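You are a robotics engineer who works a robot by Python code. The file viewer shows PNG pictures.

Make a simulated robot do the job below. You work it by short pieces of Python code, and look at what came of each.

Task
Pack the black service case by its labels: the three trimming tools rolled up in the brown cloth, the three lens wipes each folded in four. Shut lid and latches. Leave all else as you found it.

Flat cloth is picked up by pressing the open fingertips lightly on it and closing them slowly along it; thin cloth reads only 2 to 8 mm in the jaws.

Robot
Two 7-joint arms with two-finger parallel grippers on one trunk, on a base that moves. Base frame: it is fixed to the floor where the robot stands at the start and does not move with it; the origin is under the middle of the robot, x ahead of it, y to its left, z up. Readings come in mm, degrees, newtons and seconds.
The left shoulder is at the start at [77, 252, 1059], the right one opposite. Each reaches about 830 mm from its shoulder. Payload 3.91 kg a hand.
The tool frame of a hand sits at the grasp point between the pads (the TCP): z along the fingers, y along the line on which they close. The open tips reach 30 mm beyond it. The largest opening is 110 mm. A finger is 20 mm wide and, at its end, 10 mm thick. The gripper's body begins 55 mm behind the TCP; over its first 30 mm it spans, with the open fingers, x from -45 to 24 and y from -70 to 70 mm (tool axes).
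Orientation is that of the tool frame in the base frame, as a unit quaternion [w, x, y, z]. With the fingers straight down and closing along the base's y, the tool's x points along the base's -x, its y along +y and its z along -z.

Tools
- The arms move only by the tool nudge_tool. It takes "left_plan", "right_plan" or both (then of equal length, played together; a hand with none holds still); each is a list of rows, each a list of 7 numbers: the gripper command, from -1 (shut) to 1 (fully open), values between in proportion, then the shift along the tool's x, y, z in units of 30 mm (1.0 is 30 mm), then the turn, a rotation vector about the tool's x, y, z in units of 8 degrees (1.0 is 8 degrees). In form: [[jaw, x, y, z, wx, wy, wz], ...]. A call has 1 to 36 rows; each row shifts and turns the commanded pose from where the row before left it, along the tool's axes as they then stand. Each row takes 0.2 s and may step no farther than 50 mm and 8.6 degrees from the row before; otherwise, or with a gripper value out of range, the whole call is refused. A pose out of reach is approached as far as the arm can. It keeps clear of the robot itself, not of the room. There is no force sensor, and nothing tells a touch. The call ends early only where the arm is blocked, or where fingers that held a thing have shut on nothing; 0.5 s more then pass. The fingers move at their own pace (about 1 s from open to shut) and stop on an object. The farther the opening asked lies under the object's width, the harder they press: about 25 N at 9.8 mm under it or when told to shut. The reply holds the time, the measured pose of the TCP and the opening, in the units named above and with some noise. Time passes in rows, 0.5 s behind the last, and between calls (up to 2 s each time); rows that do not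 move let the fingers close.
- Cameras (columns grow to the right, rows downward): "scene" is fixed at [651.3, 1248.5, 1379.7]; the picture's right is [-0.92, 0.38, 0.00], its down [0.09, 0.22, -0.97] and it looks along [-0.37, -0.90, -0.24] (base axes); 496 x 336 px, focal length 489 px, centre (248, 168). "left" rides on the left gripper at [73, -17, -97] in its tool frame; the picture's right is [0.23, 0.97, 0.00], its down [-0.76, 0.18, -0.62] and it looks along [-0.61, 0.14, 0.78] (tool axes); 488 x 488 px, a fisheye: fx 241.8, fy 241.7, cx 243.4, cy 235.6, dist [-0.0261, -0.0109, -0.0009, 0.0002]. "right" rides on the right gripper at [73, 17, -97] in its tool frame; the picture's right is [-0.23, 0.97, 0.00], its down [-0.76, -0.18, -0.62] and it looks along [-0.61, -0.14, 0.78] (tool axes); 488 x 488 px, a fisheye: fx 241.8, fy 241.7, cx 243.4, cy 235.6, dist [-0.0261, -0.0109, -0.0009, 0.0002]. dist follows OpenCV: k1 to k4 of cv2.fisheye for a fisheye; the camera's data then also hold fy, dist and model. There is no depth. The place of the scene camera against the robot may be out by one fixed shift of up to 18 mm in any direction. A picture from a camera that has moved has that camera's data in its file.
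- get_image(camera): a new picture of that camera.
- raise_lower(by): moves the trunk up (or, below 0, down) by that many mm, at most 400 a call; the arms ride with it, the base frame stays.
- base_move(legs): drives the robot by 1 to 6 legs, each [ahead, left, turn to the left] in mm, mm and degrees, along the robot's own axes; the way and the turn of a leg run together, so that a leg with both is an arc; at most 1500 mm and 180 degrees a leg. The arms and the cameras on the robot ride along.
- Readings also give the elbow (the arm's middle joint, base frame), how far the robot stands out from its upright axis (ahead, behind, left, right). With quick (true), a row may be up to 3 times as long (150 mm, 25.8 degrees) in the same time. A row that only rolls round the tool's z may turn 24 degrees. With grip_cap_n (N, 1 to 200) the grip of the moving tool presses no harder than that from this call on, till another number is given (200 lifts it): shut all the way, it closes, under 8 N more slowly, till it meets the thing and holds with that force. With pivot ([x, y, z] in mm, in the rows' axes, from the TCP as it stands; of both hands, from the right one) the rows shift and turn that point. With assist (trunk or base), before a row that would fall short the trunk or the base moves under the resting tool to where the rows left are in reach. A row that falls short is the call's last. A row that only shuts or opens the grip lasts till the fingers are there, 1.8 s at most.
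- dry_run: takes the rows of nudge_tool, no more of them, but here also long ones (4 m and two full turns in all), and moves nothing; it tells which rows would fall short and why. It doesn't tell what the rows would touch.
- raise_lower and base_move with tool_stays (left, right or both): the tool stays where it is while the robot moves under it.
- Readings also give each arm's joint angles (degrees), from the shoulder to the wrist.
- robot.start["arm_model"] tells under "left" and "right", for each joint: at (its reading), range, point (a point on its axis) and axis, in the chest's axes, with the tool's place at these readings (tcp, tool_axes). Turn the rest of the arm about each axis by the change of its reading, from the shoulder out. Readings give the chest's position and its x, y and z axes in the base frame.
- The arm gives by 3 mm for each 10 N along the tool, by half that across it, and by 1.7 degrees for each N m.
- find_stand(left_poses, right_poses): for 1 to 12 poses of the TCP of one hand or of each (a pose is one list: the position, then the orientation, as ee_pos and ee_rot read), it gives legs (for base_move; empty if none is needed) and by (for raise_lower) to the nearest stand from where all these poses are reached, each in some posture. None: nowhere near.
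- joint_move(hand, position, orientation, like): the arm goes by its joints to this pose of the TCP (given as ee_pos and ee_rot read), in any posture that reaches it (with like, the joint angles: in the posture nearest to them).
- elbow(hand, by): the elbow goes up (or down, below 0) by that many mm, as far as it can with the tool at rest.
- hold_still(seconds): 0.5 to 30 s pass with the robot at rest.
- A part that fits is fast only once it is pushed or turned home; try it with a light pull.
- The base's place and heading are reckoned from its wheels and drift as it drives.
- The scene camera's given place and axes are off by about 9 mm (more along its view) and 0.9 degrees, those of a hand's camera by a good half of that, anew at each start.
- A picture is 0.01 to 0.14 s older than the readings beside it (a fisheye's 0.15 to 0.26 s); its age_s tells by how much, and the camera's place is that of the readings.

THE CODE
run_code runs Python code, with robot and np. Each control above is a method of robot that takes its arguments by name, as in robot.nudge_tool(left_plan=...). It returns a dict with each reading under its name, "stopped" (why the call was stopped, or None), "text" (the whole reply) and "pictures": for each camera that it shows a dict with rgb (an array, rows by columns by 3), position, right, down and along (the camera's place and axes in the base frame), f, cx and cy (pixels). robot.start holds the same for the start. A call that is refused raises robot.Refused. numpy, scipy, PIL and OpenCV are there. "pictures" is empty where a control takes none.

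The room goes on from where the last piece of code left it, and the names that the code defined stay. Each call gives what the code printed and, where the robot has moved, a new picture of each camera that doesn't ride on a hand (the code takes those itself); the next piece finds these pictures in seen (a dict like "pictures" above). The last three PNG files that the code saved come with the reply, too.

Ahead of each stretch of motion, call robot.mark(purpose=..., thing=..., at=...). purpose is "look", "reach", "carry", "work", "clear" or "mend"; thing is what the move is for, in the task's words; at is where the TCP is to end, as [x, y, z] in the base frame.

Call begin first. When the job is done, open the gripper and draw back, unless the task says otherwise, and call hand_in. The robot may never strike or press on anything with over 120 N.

Request:
begin()

```text
The code runs in /workdir/runs/start0.
t: 0.0
left_ee_pos: [456.0, -43.9, 1050.6]
left_ee_rot: [0.002, 0.001, 1.0, 0.004]
left_width: 110.1
left_joint angles: [145.2, 5.0, -86.3, 84.7, 111.9, -97.7, 81.8]
left_elbow: [385.2, 251.0, 1189.9]
right_ee_pos: [335.0, -334.4, 1131.3]
right_ee_rot: [0.002, 0.004, 1.0, 0.001]
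right_width: 110.1
right_joint angles: [27.3, 118.7, 42.0, 119.1, -46.6, 102.5, -133.0]
right_elbow: [116.0, -534.1, 1234.0]
trunk travel left (down, up): [-322.0, 193.0]
robot x, y, heading: [-0.7, 1.9, -0.1]
stands out: [500.0, 310.0, 320.0, 610.0]
chest position: [60.5, 0.1, 1069.8]
chest axes: [[0.8439, 0.0, -0.5365], [0.0, 1.0, 0.0], [0.5365, 0.0, 0.8439]]
at 0 s; pictures: scene
```

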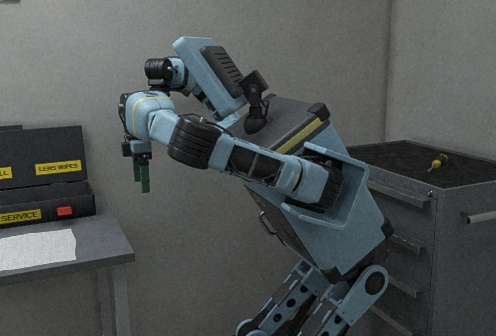

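```python
import numpy as np, cv2, json
from PIL import Image
print({k:(v if k not in('pictures','text') else '...') for k,v in robot.start.items()})
pics={}
for c in ['scene','left','right']:
    r=robot.get_image(camera=c)
    p=r['pictures'][c]
    pics[c]=p
    print(c,{k:v for k,v in p.items() if k!='rgb'})
    im=Image.fromarray(p['rgb']); im=im.resize((im.width*2,im.height*2),Image.LANCZOS); im.save(f'{c}0.png')
print(r.keys())
print([m for m in dir(robot) if not m.startswith('_')])
```

```text
{'stopped': None, 'text': '...', 't': 0.0, 'left_ee_pos': [456.0, -43.9, 1050.6], 'left_ee_rot': [0.002, 0.001, 1.0, 0.004], 'left_width': 110.1, 'left_joint angles': [145.2, 5.0, -86.3, 84.7, 111.9, -97.7, 81.8], 'left_elbow': [385.2, 251.0, 1189.9], 'right_ee_pos': [335.0, -334.4, 1131.3], 'right_ee_rot': [0.002, 0.004, 1.0, 0.001], 'right_width': 110.1, 'right_joint angles': [27.3, 118.7, 42.0, 119.1, -46.6, 102.5, -133.0], 'right_elbow': [116.0, -534.1, 1234.0], 'trunk travel left (down, up)': [-322.0, 193.0], 'robot x, y, heading': [-0.7, 1.9, -0.1], 'stands out': [500.0, 310.0, 320.0, 610.0], 'chest position': [60.5, 0.1, 1069.8], 'chest axes': [[0.8439, 0.0, -0.5365], [0.0, 1.0, 0.0], [0.5365, 0.0, 0.8439]], 'pictures': '...', 'arm_model': {'left': {'at': [145.17, 4.99, -86.29, 84.71, 111.94, -97.7, 81.8], 'range': [[-66.0, 170.0], [-23.0, 147.0], [-147.0, 147.0], [2.0, 144.0], [-164.0, 164.0], [-115.0, 115.0], [-172.0, 172.0]], 'point': [[20.0, 182.0, 0.0], [20.0, 252.0, 0.0], [76.8, 260.7, 81.6], [209.2, 251.1, 275.4], [231.0, 160.0, 317.5], [241.3, -45.1, 355.8], [270.9, -44.8, 309.5]], 'axis': [[0.0, -1.0, 0.0], [-0.8209, 0.0, 0.5711], [-0.5689, -0.087, -0.8178], [0.8224, -0.0645, -0.5653], [-0.0489, 0.9818, -0.1832], [-0.8331, -0.1413, -0.5348], [-0.5394, -0.0062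, 0.842]], 'slides': [False, False, False, False, False, False, False], 'tcp': [343.8, -44.0, 195.8], 'tool_axes': [[-0.842, 0.0013, -0.5394], [-0.0022, 1.0, 0.0059], [0.5394, 0.0062, -0.842]]}, 'right': {'at': [27.3, 118.72, 42.04, 119.13, -46.64, 102.47, -132.95], 'range': [[-66.0, 170.0], [-23.0, 147.0], [-147.0, 147.0], [2.0, 144.0], [-164.0, 164.0], [-115.0, 115.0], [-172.0, 172.0]], 'point': [[20.0, -182.0, 0.0], [20.0, -252.0, 0.0], [-2.0, -339.6, 42.6], [-41.6, -534.2, 168.0], [2.4, -482.9, 245.4], [96.1, -335.0, 359.4], [125.7, -334.9, 313.0]], 'axis': [[0.0, -1.0, 0.0], [-0.8886, 0.0, -0.4586], [-0.2204, -0.877, 0.427], [-0.8938, 0.3569, 0.2716], [0.4485, 0.708, 0.5456], [-0.6119, 0.6881, -0.39], [0.5393, 0.0023, -0.8421]], 'slides': [False, False, False, False, False, False, False], 'tcp': [198.5, -334.6, 199.4], 'tool_axes': [[-0.8421, 0.0092, -0.5392], [0.0066, 1.0, 0.0069], [0.5393, 0.0023, -0.8421]]}}}
scene {'position': array([ 651.3, 1248.5, 1379.7]), 'right': array([-0.9249,  0.3801,  0.    ]), 'down': array([ 0.0906,  0.2206, -0.9712]), 'along': array([-0.3692, -0.8982, -0.2385]), 'f': 488.8, 'cx': 248.0, 'cy': 168.0, 'age_s': 0.058}
left {'position': array([ 381.9,  -61.6, 1147.2]), 'right': array([-0.226 ,  0.9741,  0.003 ]), 'down': array([0.7602, 0.1743, 0.6258]), 'along': array([ 0.609 ,  0.1437, -0.78  ]), 'f': 241.8, 'cx': 243.4, 'cy': 235.6, 'fy': 241.7, 'dist': array([-0.0261, -0.0109, -0.0009,  0.0002]), 'model': 'fisheye', 'age_s': 0.205}
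right {'position': array([ 262.2, -317.1, 1228.9]), 'right': array([2.365e-01, 9.716e-01, 2.000e-04]), 'down': array([ 0.7585, -0.1847,  0.6249]), 'along': array([ 0.6073, -0.1476, -0.7807]), 'f': 241.8, 'cx': 243.4, 'cy': 235.6, 'fy': 241.7, 'dist': array([-0.0261, -0.0109, -0.0009,  0.0002]), 'model': 'fisheye', 'age_s': 0.172}
dict_keys(['stopped', 'text', 'taken', 'pictures'])
['Refused', 'start']
at 0 s; pictures: scene0.png, left0.png, right0.png
```

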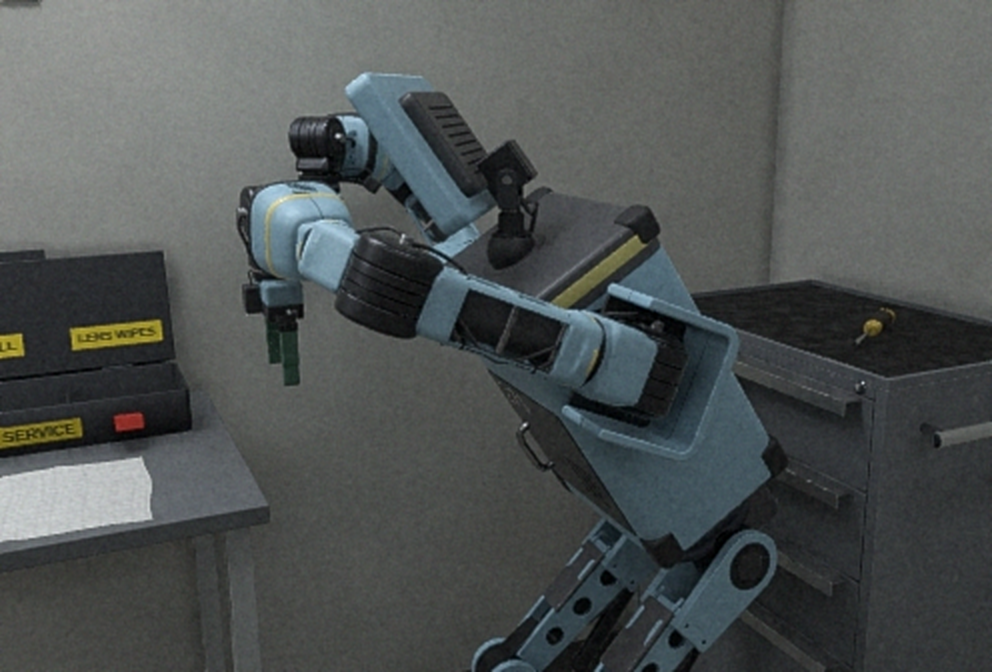

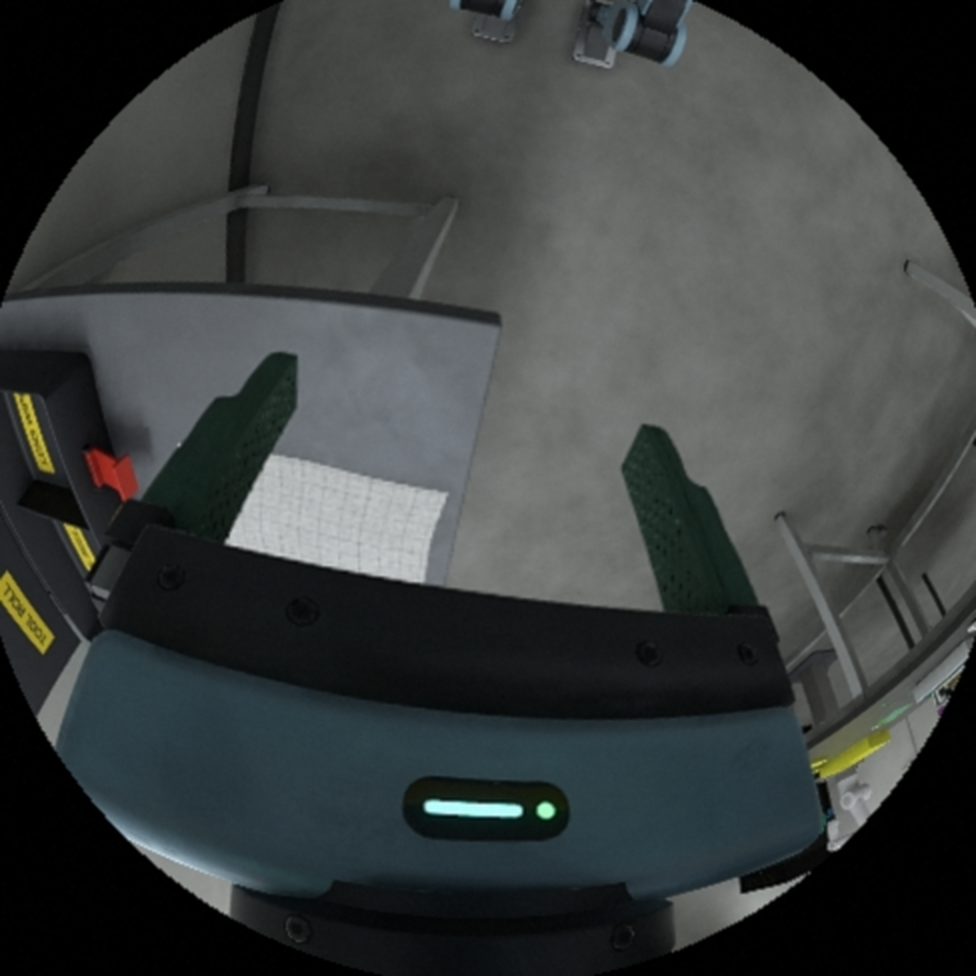

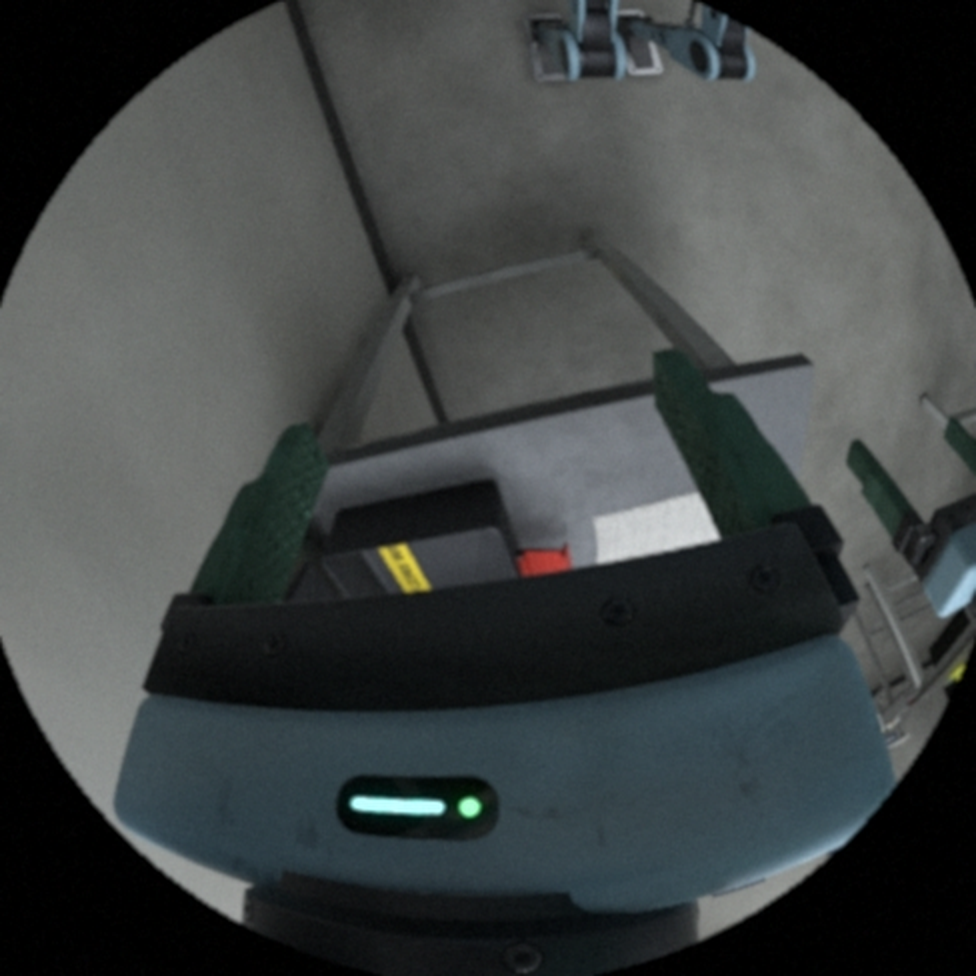

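```python
from scipy.spatial.transform import Rotation as Rot, Slerp
def q2R(q): return Rot.from_quat([q[1],q[2],q[3],q[0]]).as_matrix()
def R2q(R):
    x,y,z,w=Rot.from_matrix(R).as_quat(); return [float(w),float(x),float(y),float(z)]
def camR(p):
    R=np.array([p['right'],p['down'],p['along']],float).T
    U,S,Vt=np.linalg.svd(R); return U@Vt
def proj(p,P):
    P=np.asarray(P,float); c=(P-np.asarray(p['position']))@camR(p)
    if p.get('model')=='fisheye':
        r=np.hypot(c[...,0],c[...,1]); th=np.arctan2(r,c[...,2]); k=p['dist']
        td=th*(1+k[0]*th**2+k[1]*th**4+k[2]*th**6+k[3]*th**8)
        s=td/np.maximum(r,1e-9)
        return np.stack([p['cx']+p['f']*c[...,0]*s,p['cy']+p['fy']*c[...,1]*s],-1)
    return np.stack([p['cx']+p['f']*c[...,0]/c[...,2],p['cy']+p['f']*c[...,1]/c[...,2]],-1)
def ray(p,uv):
    u,v=uv
    if p.get('model')=='fisheye':
        x=(u-p['cx'])/p['f']; y=(v-p['cy'])/p['fy']; td=np.hypot(x,y); th=td; k=p['dist']
        for _ in range(30): th=td/(1+k[0]*th**2+k[1]*th**4+k[2]*th**6+k[3]*th**8)
        d=np.array([x/max(td,1e-9)*np.sin(th),y/max(td,1e-9)*np.sin(th),np.cos(th)])
    else:
        d=np.array([(u-p['cx'])/p['f'],(v-p['cy'])/p['f'],1.]); d/=np.linalg.norm(d)
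    return camR(p)@d
def onz(p,uv,z):
    d=ray(p,uv); o=np.asarray(p['position'],float); return o+d*(z-o[2])/d[2]
def tri(obs):
    A=np.zeros((3,3)); b=np.zeros(3)
    for p,uv in obs:
        d=ray(p,uv); M=np.eye(3)-np.outer(d,d); A+=M; b+=M@np.asarray(p['position'])
    X=np.linalg.solve(A,b)
    return X.round(1),[round(float(np.linalg.norm(np.cross(X-p['position'],ray(p,uv)))),1) for p,uv in obs]
np.set_printoptions(precision=1,suppress=True)
S,L,R_=pics['scene'],pics['left'],pics['right']
print('table corner',tri([(S,(134.5,254)),(L,(250,162)),(R_,(406,183))]))
print('wipe corner',tri([(S,(76,259)),(L,(224,246))]))
print('wipe corner2',tri([(S,(71,228.5)),(L,(135,227)),(R_,(297,258.5))]))
print('latch',tri([(S,(64,211)),(L,(55,237)),(R_,(272,281))]))
def persp(p,look,up,f=500,W=900,H=900):
    a=np.array(look,float); a/=np.linalg.norm(a); r=np.cross(a,up); r/=np.linalg.norm(r); d=np.cross(a,r)
    u,v=np.meshgrid(np.arange(W)-W/2,np.arange(H)-H/2)
    D=a+u[...,None]/f*r+v[...,None]/f*d
    uv=proj(p,np.asarray(p['position'])+D*100).astype(np.float32)
    return cv2.remap(p['rgb'],uv[...,0],uv[...,1],cv2.INTER_CUBIC)
Image.fromarray(persp(L,[0.5,1,-0.3],[0,0,1],600)).save('a.png')
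Image.fromarray(persp(L,[0.8,-0.8,-0.6],[0,0,1],600)).save('b.png')
Image.fromarray(persp(R_,[0.6,1,-0.4],[0,0,1],600)).save('c.png')
```

```text
table corner (array([488.5, -24.6, 840.6]), [24.5, 6.9, 17.6])
wipe corner (array([626.6, -29.8, 848.6]), [13.3, 13.3])
wipe corner2 (array([ 638.1, -240.6,  845. ]), [21.4, 51.4, 49.1])
latch (array([ 646.4, -341.2,  890.3]), [20.6, 11.4, 13.5])
at 0 s; pictures: a.png, b.png, c.png
```

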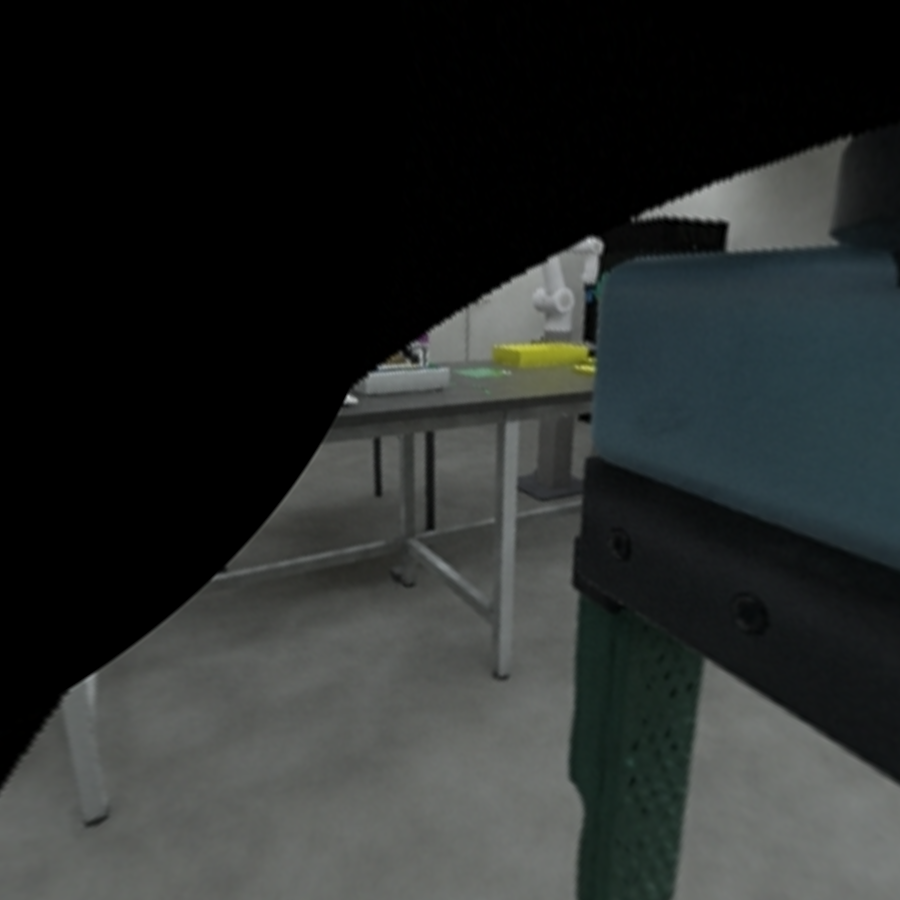

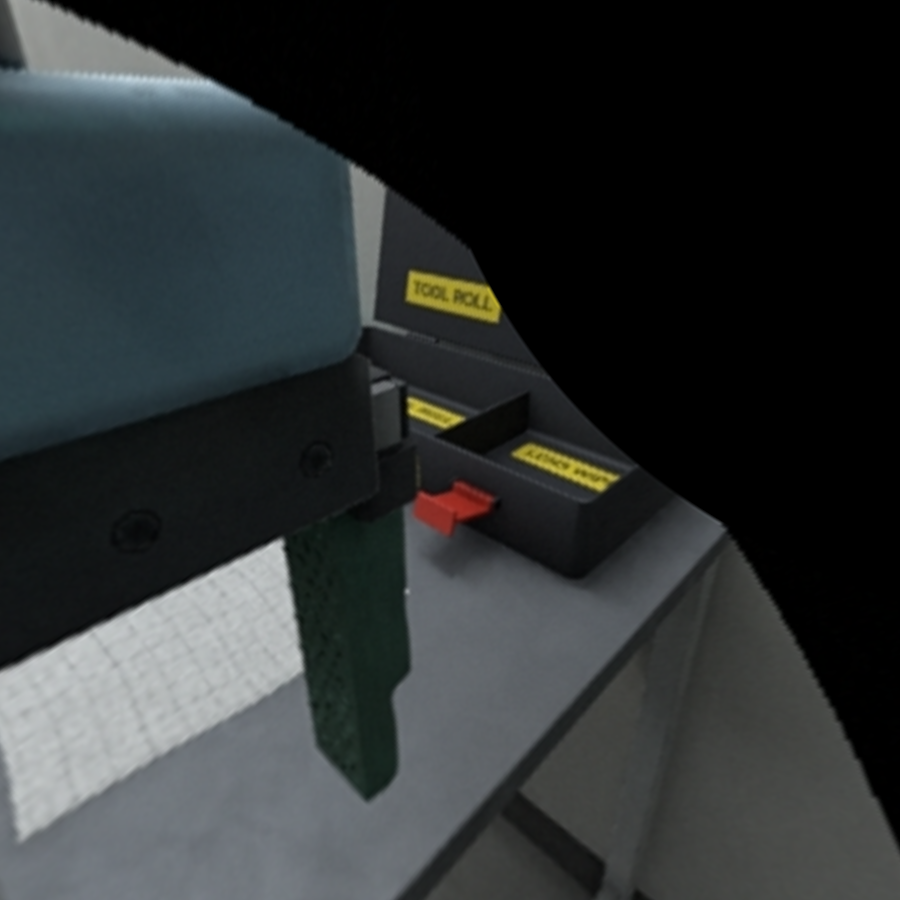

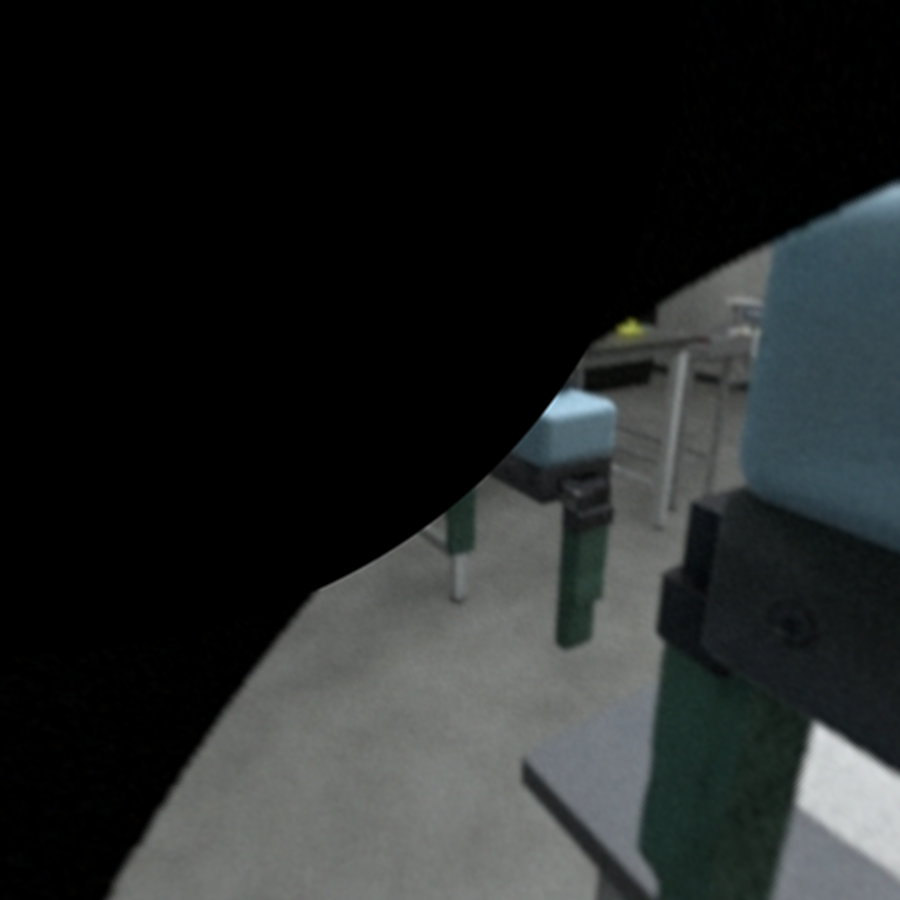

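```python
def topview(p,z,xr,yr,s=1.0,grid=100,name=None):
    # picture: as seen from the table's front (robot facing -y): right = -x, down = +y
    xs=np.arange(xr[1],xr[0],-1/s); ys=np.arange(yr[0],yr[1],1/s)
    X,Y=np.meshgrid(xs,ys); P=np.stack([X,Y,np.full_like(X,z)],-1)
    uv=proj(p,P).astype(np.float32)
    im=cv2.remap(p['rgb'],uv[...,0],uv[...,1],cv2.INTER_CUBIC).copy()
    if grid:
        ov=im.copy()
        for x in range(int(np.ceil(xr[0]/grid)*grid),int(xr[1])+1,grid):
            u=int(round((xr[1]-x)*s)); cv2.line(ov,(u,0),(u,im.shape[0]),(0,255,255),1)
        for y in range(int(np.ceil(yr[0]/grid)*grid),int(yr[1])+1,grid):
            v=int(round((y-yr[0])*s)); cv2.line(ov,(0,v),(im.shape[1],v),(0,255,255),1)
        im=cv2.addWeighted(ov,0.3,im,0.7,0)
        for x in range(int(np.ceil(xr[0]/grid)*grid),int(xr[1])+1,grid):
            u=int(round((xr[1]-x)*s)); cv2.putText(im,str(x),(u+2,12),0,0.4,(255,255,0),1)
        for y in range(int(np.ceil(yr[0]/grid)*grid),int(yr[1])+1,grid):
            v=int(round((y-yr[0])*s)); cv2.putText(im,str(y),(2,v-2),0,0.4,(255,255,0),1)
    if name: Image.fromarray(im).save(name)
    return im
topview(L,0,(-600,2600),(-1200,2200),0.3,200,'a.png')
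a=topview(L,845,(300,1200),(-800,200),0.7,100); b=topview(R_,845,(300,1200),(-800,200),0.7,100); Image.fromarray(np.hstack([a,b])).save('b.png')
topview(S,845,(-900,1200),(-1200,200),0.5,100,'c.png')
print(onz(L,(453.5,134),0),onz(L,(390,258),0))
```

```text
[ 163.  1273.6    0. ] [1240.4 1312.8    0. ]
at 0 s; pictures: a.png, b.png, c.png
```

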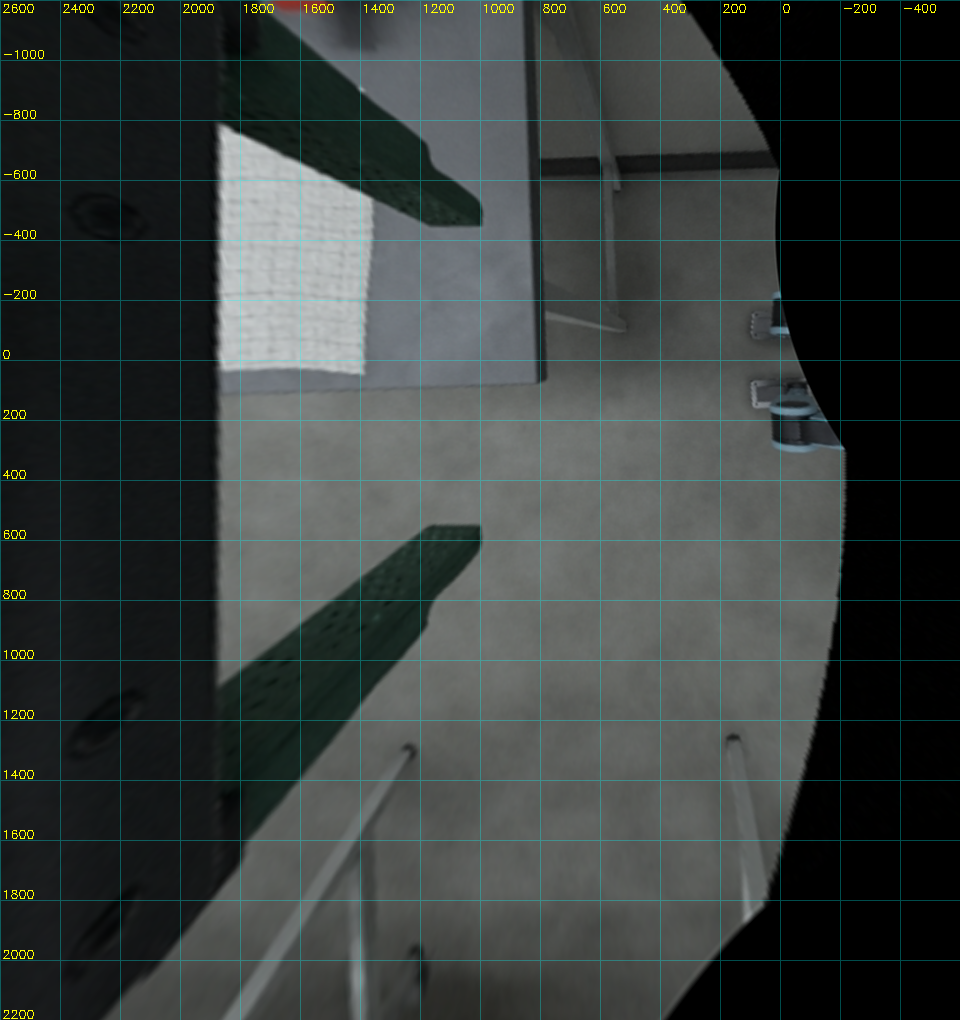

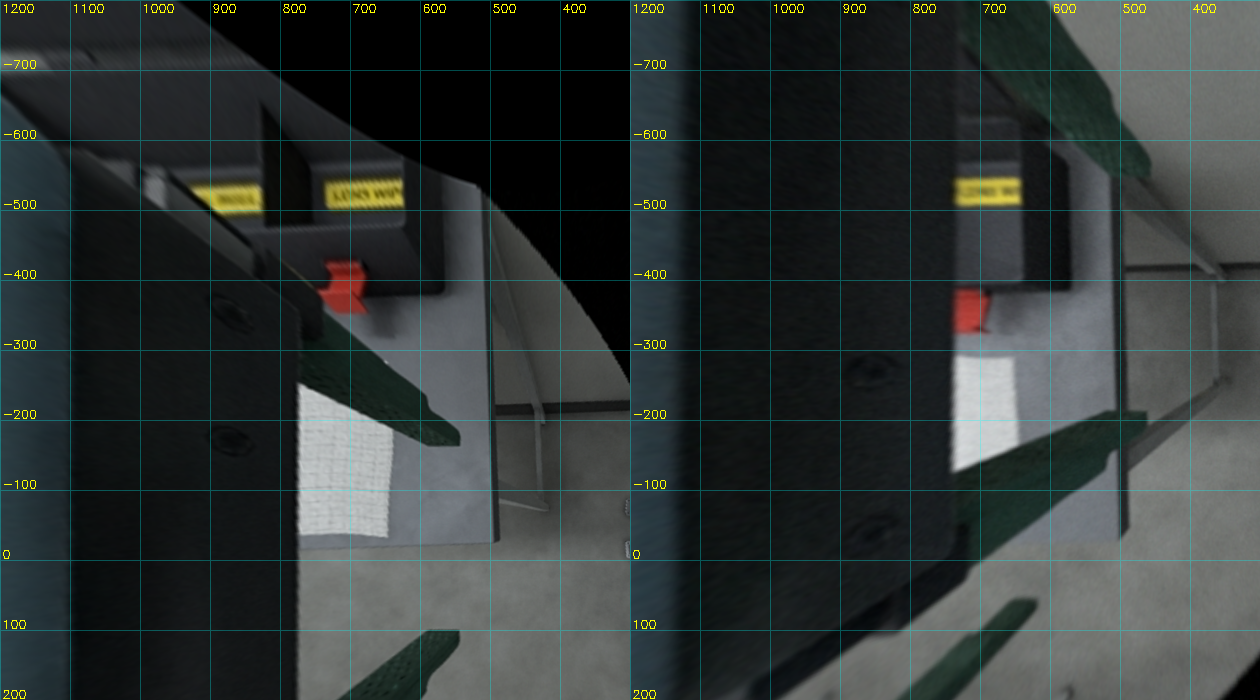

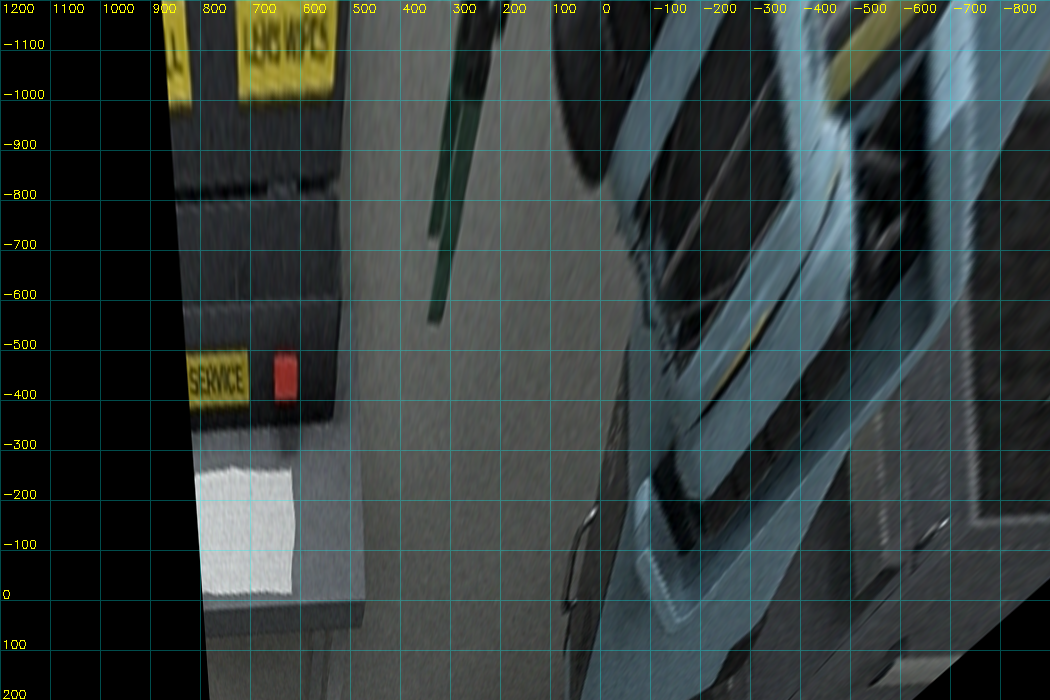

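```python
def arcleg(dx,dy,dth):
    t=np.radians(dth)
    if abs(t)<1e-6: return [dx,dy,0]
    V=np.array([[np.sin(t)/t,-(1-np.cos(t))/t],[(1-np.cos(t))/t,np.sin(t)/t]])
    a,l=np.linalg.solve(V,[dx,dy]); return [float(a),float(l),float(dth)]
leg=arcleg(1100,420,-90); print(leg)
robot.mark(purpose='reach',thing='black service case and the cloths on the table',at=[1056,-36,1050])
st=robot.base_move(legs=[leg]); print(st['text'])
hist=[]
def snap(c,save=True,scale=2):
    p=robot.get_image(camera=c)['pictures'][c]; hist.append((c,p))
    if save:
        im=Image.fromarray(p['rgb']); im.resize((im.width*scale,im.height*scale),Image.LANCZOS).save(f'{c}.png')
    return p
L1=snap('left'); R1=snap('right')
```

```text
[534.070751110265, 1193.8052083641214, -90.0]
t: 10.6
left_ee_pos: [1048.1, -47.2, 1050.3]
left_ee_rot: [0.003, 0.709, 0.705, 0.001]
left_width: 110.1
left_joint angles: [145.2, 5.0, -86.3, 84.7, 111.9, -97.7, 81.8]
left_elbow: [1343.0, 23.0, 1190.0]
right_ee_pos: [757.7, 74.7, 1131.3]
right_ee_rot: [0.002, 0.711, 0.703, -0.001]
right_width: 110.1
right_joint angles: [27.3, 118.7, 42.0, 119.1, -46.6, 102.5, -133.0]
right_elbow: [559.0, 295.0, 1233.9]
trunk travel left (down, up): [-322.0, 193.0]
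robot x, y, heading: [1094.3, 406.0, -90.2]
stands out: [500.0, 310.0, 320.0, 610.0]
chest position: [1093.4, 347.7, 1069.8]
chest axes: [[-0.0033, -0.8436, -0.5369], [1.0, -0.0037, -0.0003], [-0.0018, -0.5369, 0.8436]]
cut short: leg 1
at 11 s; pictures: scene, left.png, right.png
```

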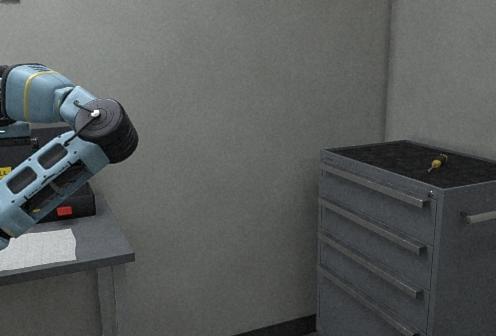

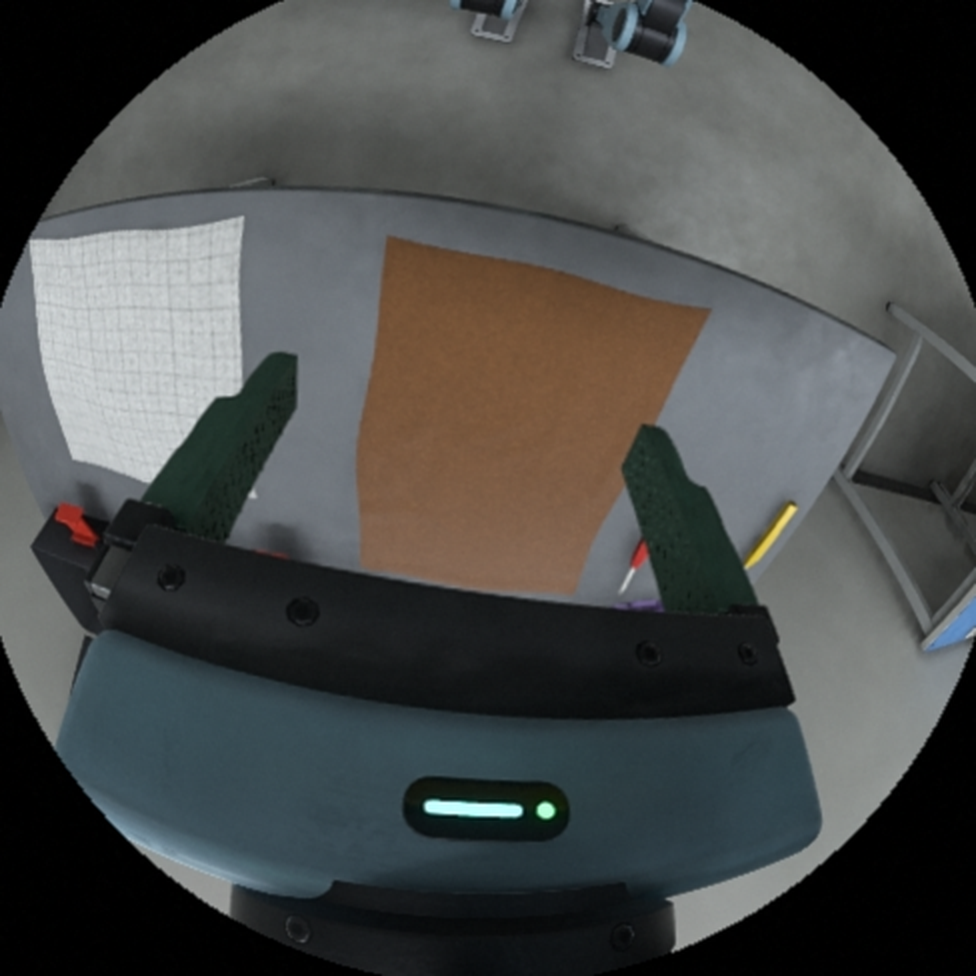

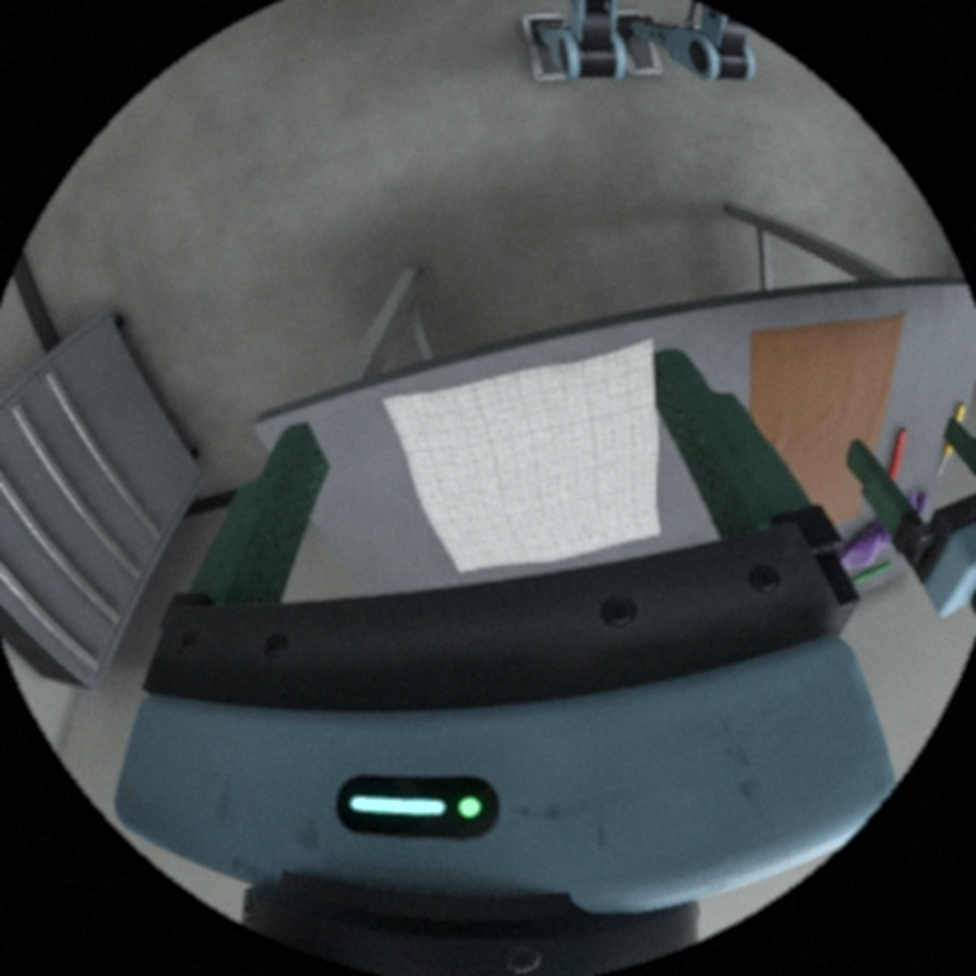

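```python
print(st['stopped'], [k for k in st])
for nm,a,b in [('brown FR',(193.5,118),(375.5,165.5)),('brown FL',(355.5,154.5),(452,156.5)),('wipe FL',(122,107.5),(326.5,170)),('wipe FR',(15,119),(192,200)),('wipe BR',(36,229.5),(229.5,286)),('wipe BL',(128,248.5),(330.5,266.5)),('yellow',(397,252),(481,202))]:
    print(nm,tri([(L1,a),(R1,b)]))
a=topview(L1,845,(400,1800),(-700,100),0.8,100,'a.png'); b=topview(R1,845,(400,1800),(-700,100),0.8,100,'b.png')
Image.fromarray(persp(R1,[0.75,-0.55,-0.4],[0,0,1],1000)).save('c.png')
```

```text
None ['stopped', 'text', 't', 'left_ee_pos', 'left_ee_rot', 'left_width', 'left_joint angles', 'left_elbow', 'right_ee_pos', 'right_ee_rot', 'right_width', 'right_joint angles', 'right_elbow', 'trunk travel left (down, up)', 'robot x, y, heading', 'stands out', 'chest position', 'chest axes', 'cut short', 'pictures']
brown FR (array([982.4, -44. , 847.7]), [3.1, 3.1])
brown FL (array([1197.4,  -35.9,  856.5]), [4.2, 4.2])
wipe FL (array([881.8, -38.5, 847.2]), [3.2, 3.2])
wipe FR (array([630.9, -44.6, 844.2]), [2.4, 2.4])
wipe BR (array([ 629.3, -302.5,  840.8]), [2.3, 2.3])
wipe BL (array([ 883.8, -292.9,  844.2]), [3.0, 3.0])
yellow (array([1375.8, -176. ,  864.1]), [4.7, 4.7])
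at 11 s; pictures: a.png, b.png, c.png
```

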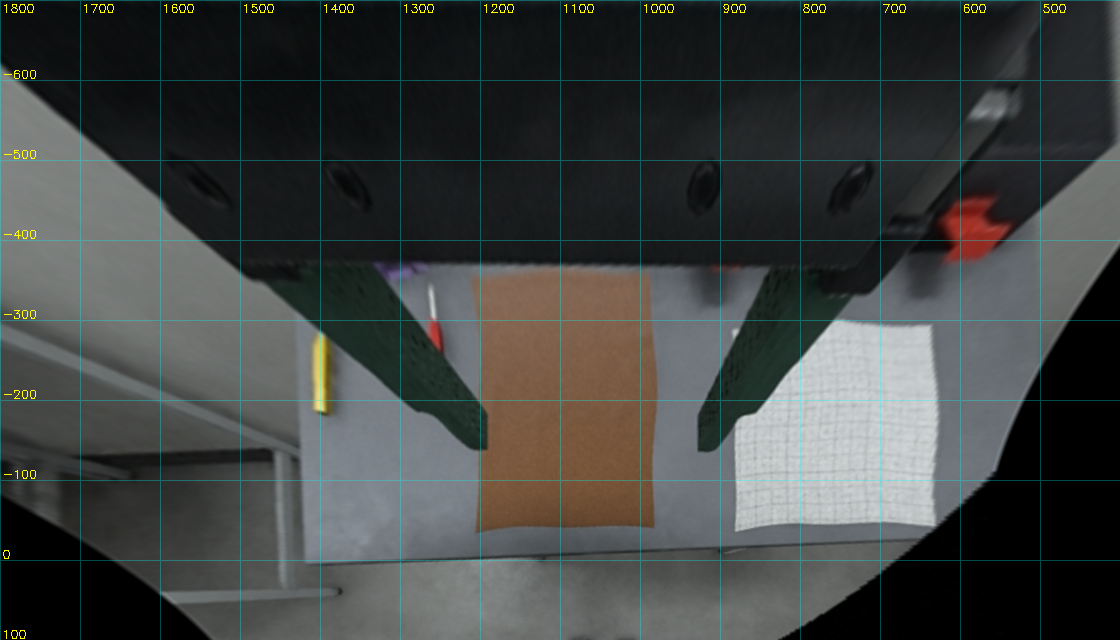

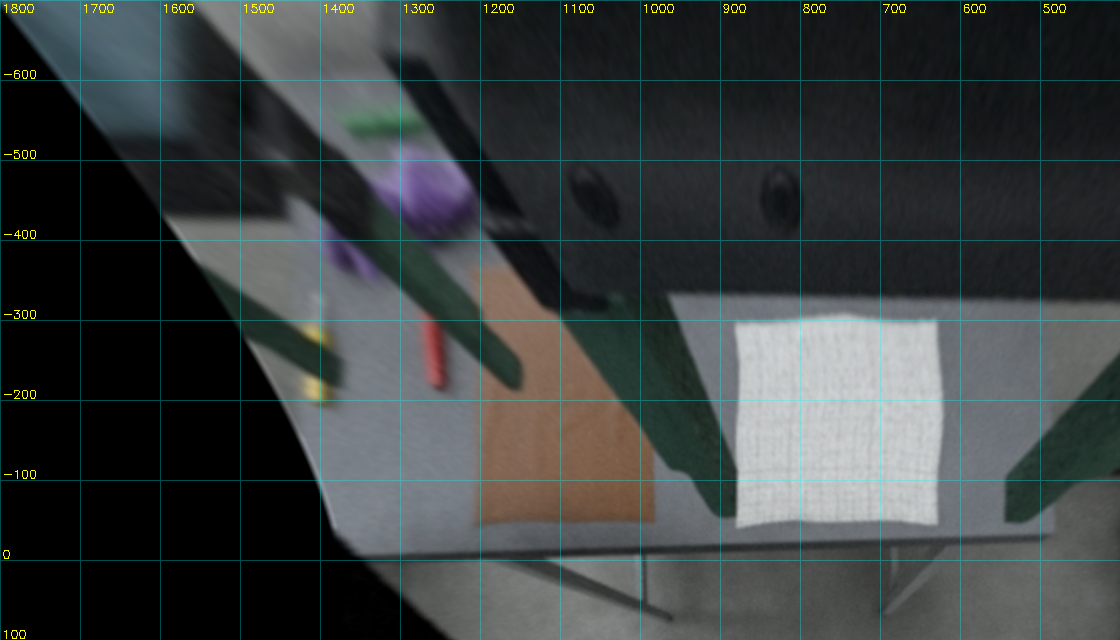

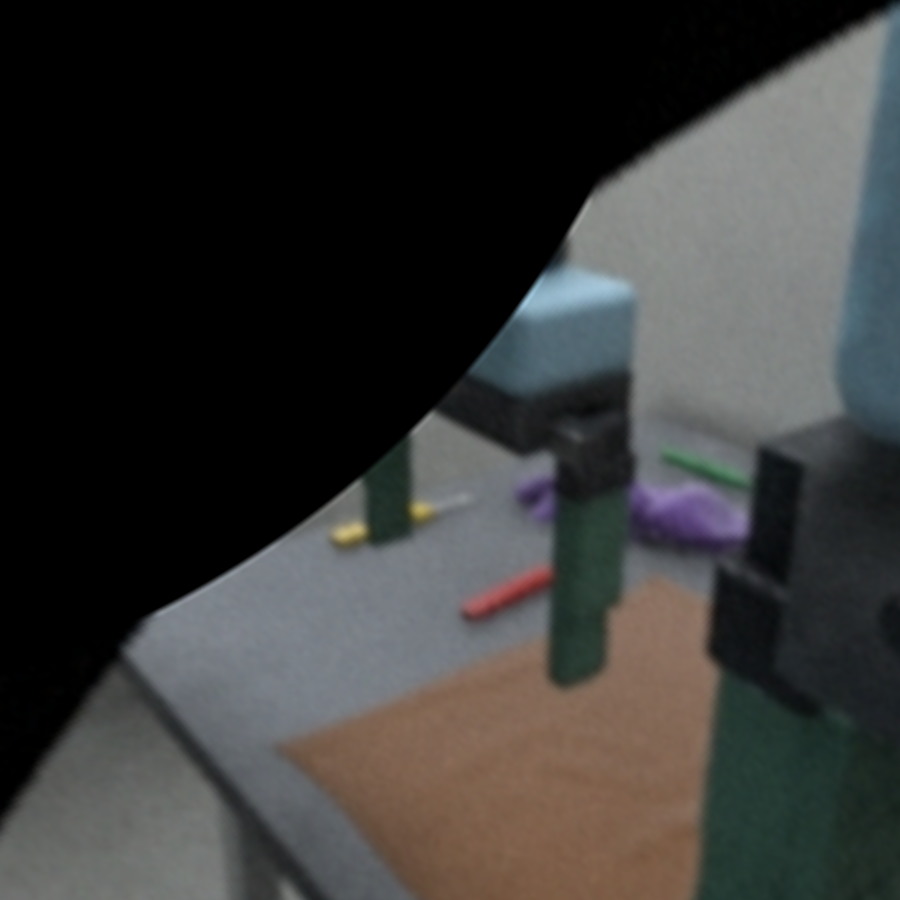

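```python
R0=np.array([[0,1,0],[1,0,0],[0,0,-1.]])
def Rx(a): return Rot.from_euler('x',a,degrees=True).as_matrix()
def Ry(a): return Rot.from_euler('y',a,degrees=True).as_matrix()
def Rz(a): return Rot.from_euler('z',a,degrees=True).as_matrix()
def ori(yaw=0,pitch=0,roll=0): return Rz(yaw)@R0@Ry(-pitch)@Rx(roll)
def pose(h): return np.array(st[h+'_ee_pos'],float),q2R(st[h+'_ee_rot'])
jaw={'left':1.0,'right':1.0}
def w2j(w): return float(np.clip(w/55.-1,-1,1))
def seg_n(p0,Ra,p1,Rb,v,wv):
    return max(1,int(np.ceil(max(np.linalg.norm(p1-p0)/v,np.degrees(Rot.from_matrix(Ra.T@Rb).magnitude())/wv)-1e-6)))
def path(h,wps,v=40,wv=7.5,start=None):
    """wps: list of dict(p,R,w,n,v); returns list of (p,R,jaw)"""
    p,R=start if start is not None else pose(h); j=jaw[h]; out=[(p,R,j)]
    for w in wps:
        p1=np.array(w.get('p',p),float); R1=w.get('R',R); j1=w2j(w['w']) if 'w' in w else j
        n=w.get('n') or seg_n(p,R,p1,R1,w.get('v',v),wv)
        rv=Rot.from_matrix(R.T@R1).as_rotvec()
        for i in range(1,n+1):
            t=i/n
            out.append((p+(p1-p)*t,R@Rot.from_rotvec(rv*t).as_matrix(),j+(j1-j)*t if w.get('ramp') else j1))
        p,R,j=p1,R1,j1
    return out
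def rows_of(P):
    rows=[]
    for (p0,Ra,_),(p1,Rb,j) in zip(P[:-1],P[1:]):
        rows.append([float(j)]+[float(x) for x in Ra.T@(p1-p0)/30]+[float(x) for x in np.degrees(Rot.from_matrix(Ra.T@Rb).as_rotvec())/8])
    return rows
def stretch(P,n):
    m=len(P)-1
    if m==n: return P
    out=[]
    for i in range(n+1):
        s=i*m/n; k=min(int(s),m-1); t=s-k
        (p0,Ra,j0),(p1,Rb,j1)=P[k],P[k+1]
        out.append((p0+(p1-p0)*t,Ra@Rot.from_rotvec(Rot.from_matrix(Ra.T@Rb).as_rotvec()*t).as_matrix(),j1 if t>0 else j0))
    return out
def brief():
    for h in ('left','right'):
        p,R=pose(h); print(h,p,'z',R[:,2].round(2).tolist(),'y',R[:,1].round(2).tolist(),'w',st[h+'_width'],'J',st[h+'_joint angles'],'elb',st[h+'_elbow'])
    print('t',st['t'],'stopped',st['stopped'],'chest',st['chest position'],{k:st[k] for k in st if k not in ('stopped','text','t','pictures','chest position','chest axes','stands out','trunk travel left (down, up)','robot x, y, heading') and not k.startswith(('left_','right_'))})
last={}
def move(left=None,right=None,dry=False,v=40,wv=7.5,quiet=False,starts={},**kw):
    global st
    Ps={h:path(h,w,v,wv,starts.get(h)) for h,w in (('left',left),('right',right)) if w}
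    n=max(len(P)-1 for P in Ps.values()); Ps={h:stretch(P,n) for h,P in Ps.items()}
    plans={h+'_plan':rows_of(P) for h,P in Ps.items()}
    if dry:
        r=robot.dry_run(**{k:v_[:36] for k,v_ in plans.items()}); print(n,'rows;',r['text']); return r
    for i in range(0,n,36):
        st=robot.nudge_tool(**{k:v_[i:i+36] for k,v_ in plans.items()},**kw)
        if st['stopped']: print('STOPPED',st['text']); break
    for h,P in Ps.items():
        jaw[h]=P[-1][2]; last[h]=(P[-1][0],P[-1][1])
        p,R=pose(h); print(h,n,'rows; err',p-P[-1][0],'ang %.1f'%np.degrees(Rot.from_matrix(R.T@P[-1][1]).magnitude()))
    if not quiet: brief()
    return st
Lw=[dict(p=[1230,-150,1080],R=ori(0,25))]; Rw=[dict(p=[800,-150,1100],R=ori(0,25))]
move(Lw,Rw,dry=True)
```

```text
6 rows; every row is in reach
at 11 s; pictures: scene
```

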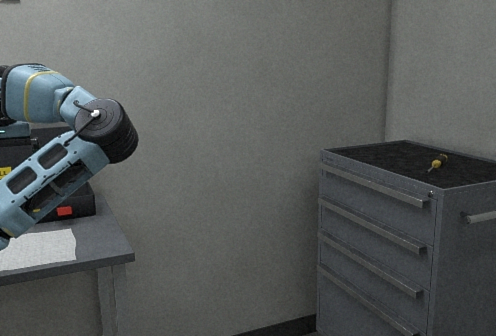

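```python
robot.mark(purpose='look',thing='trimming tools, lens wipes and the case labels',at=[1230,-150,1080])
move(Lw,Rw,v=35)
L2=snap('left'); R2=snap('right')
a=topview(L2,845,(950,1500),(-700,0),1.2,100); b=topview(R2,845,(450,1100),(-700,0),1.2,100); Image.fromarray(np.hstack([a,b])).save('b.png')
```

```text
left 7 rows; err [0.  0.8 0.1] ang 0.2
right 7 rows; err [-0.6  1.  -0.1] ang 0.2
left [1230.  -149.2 1080.1] z [0.0, -0.42, -0.91] y [1.0, 0.0, -0.0] w 110.1 J [147.4, 33.0, -89.0, 99.6, 90.3, -91.2, 66.9] elb [1499.8, 63.0, 1185.1]
right [ 799.4 -149.  1099.9] z [-0.0, -0.42, -0.91] y [1.0, -0.0, -0.0] w 110.1 J [2.4, 136.6, 44.3, 100.3, -67.4, 67.8, -137.8] elb [627.0, 187.1, 1269.9]
t 12.4 stopped None chest [1093.2, 348.6, 1070.3] {"left joints allow a turn about the tool's z of": [230.0, -100.0], "right joints allow a turn about the tool's z of": [310.0, -30.0]}
at 12 s; pictures: scene, left.png, right.png, b.png
```

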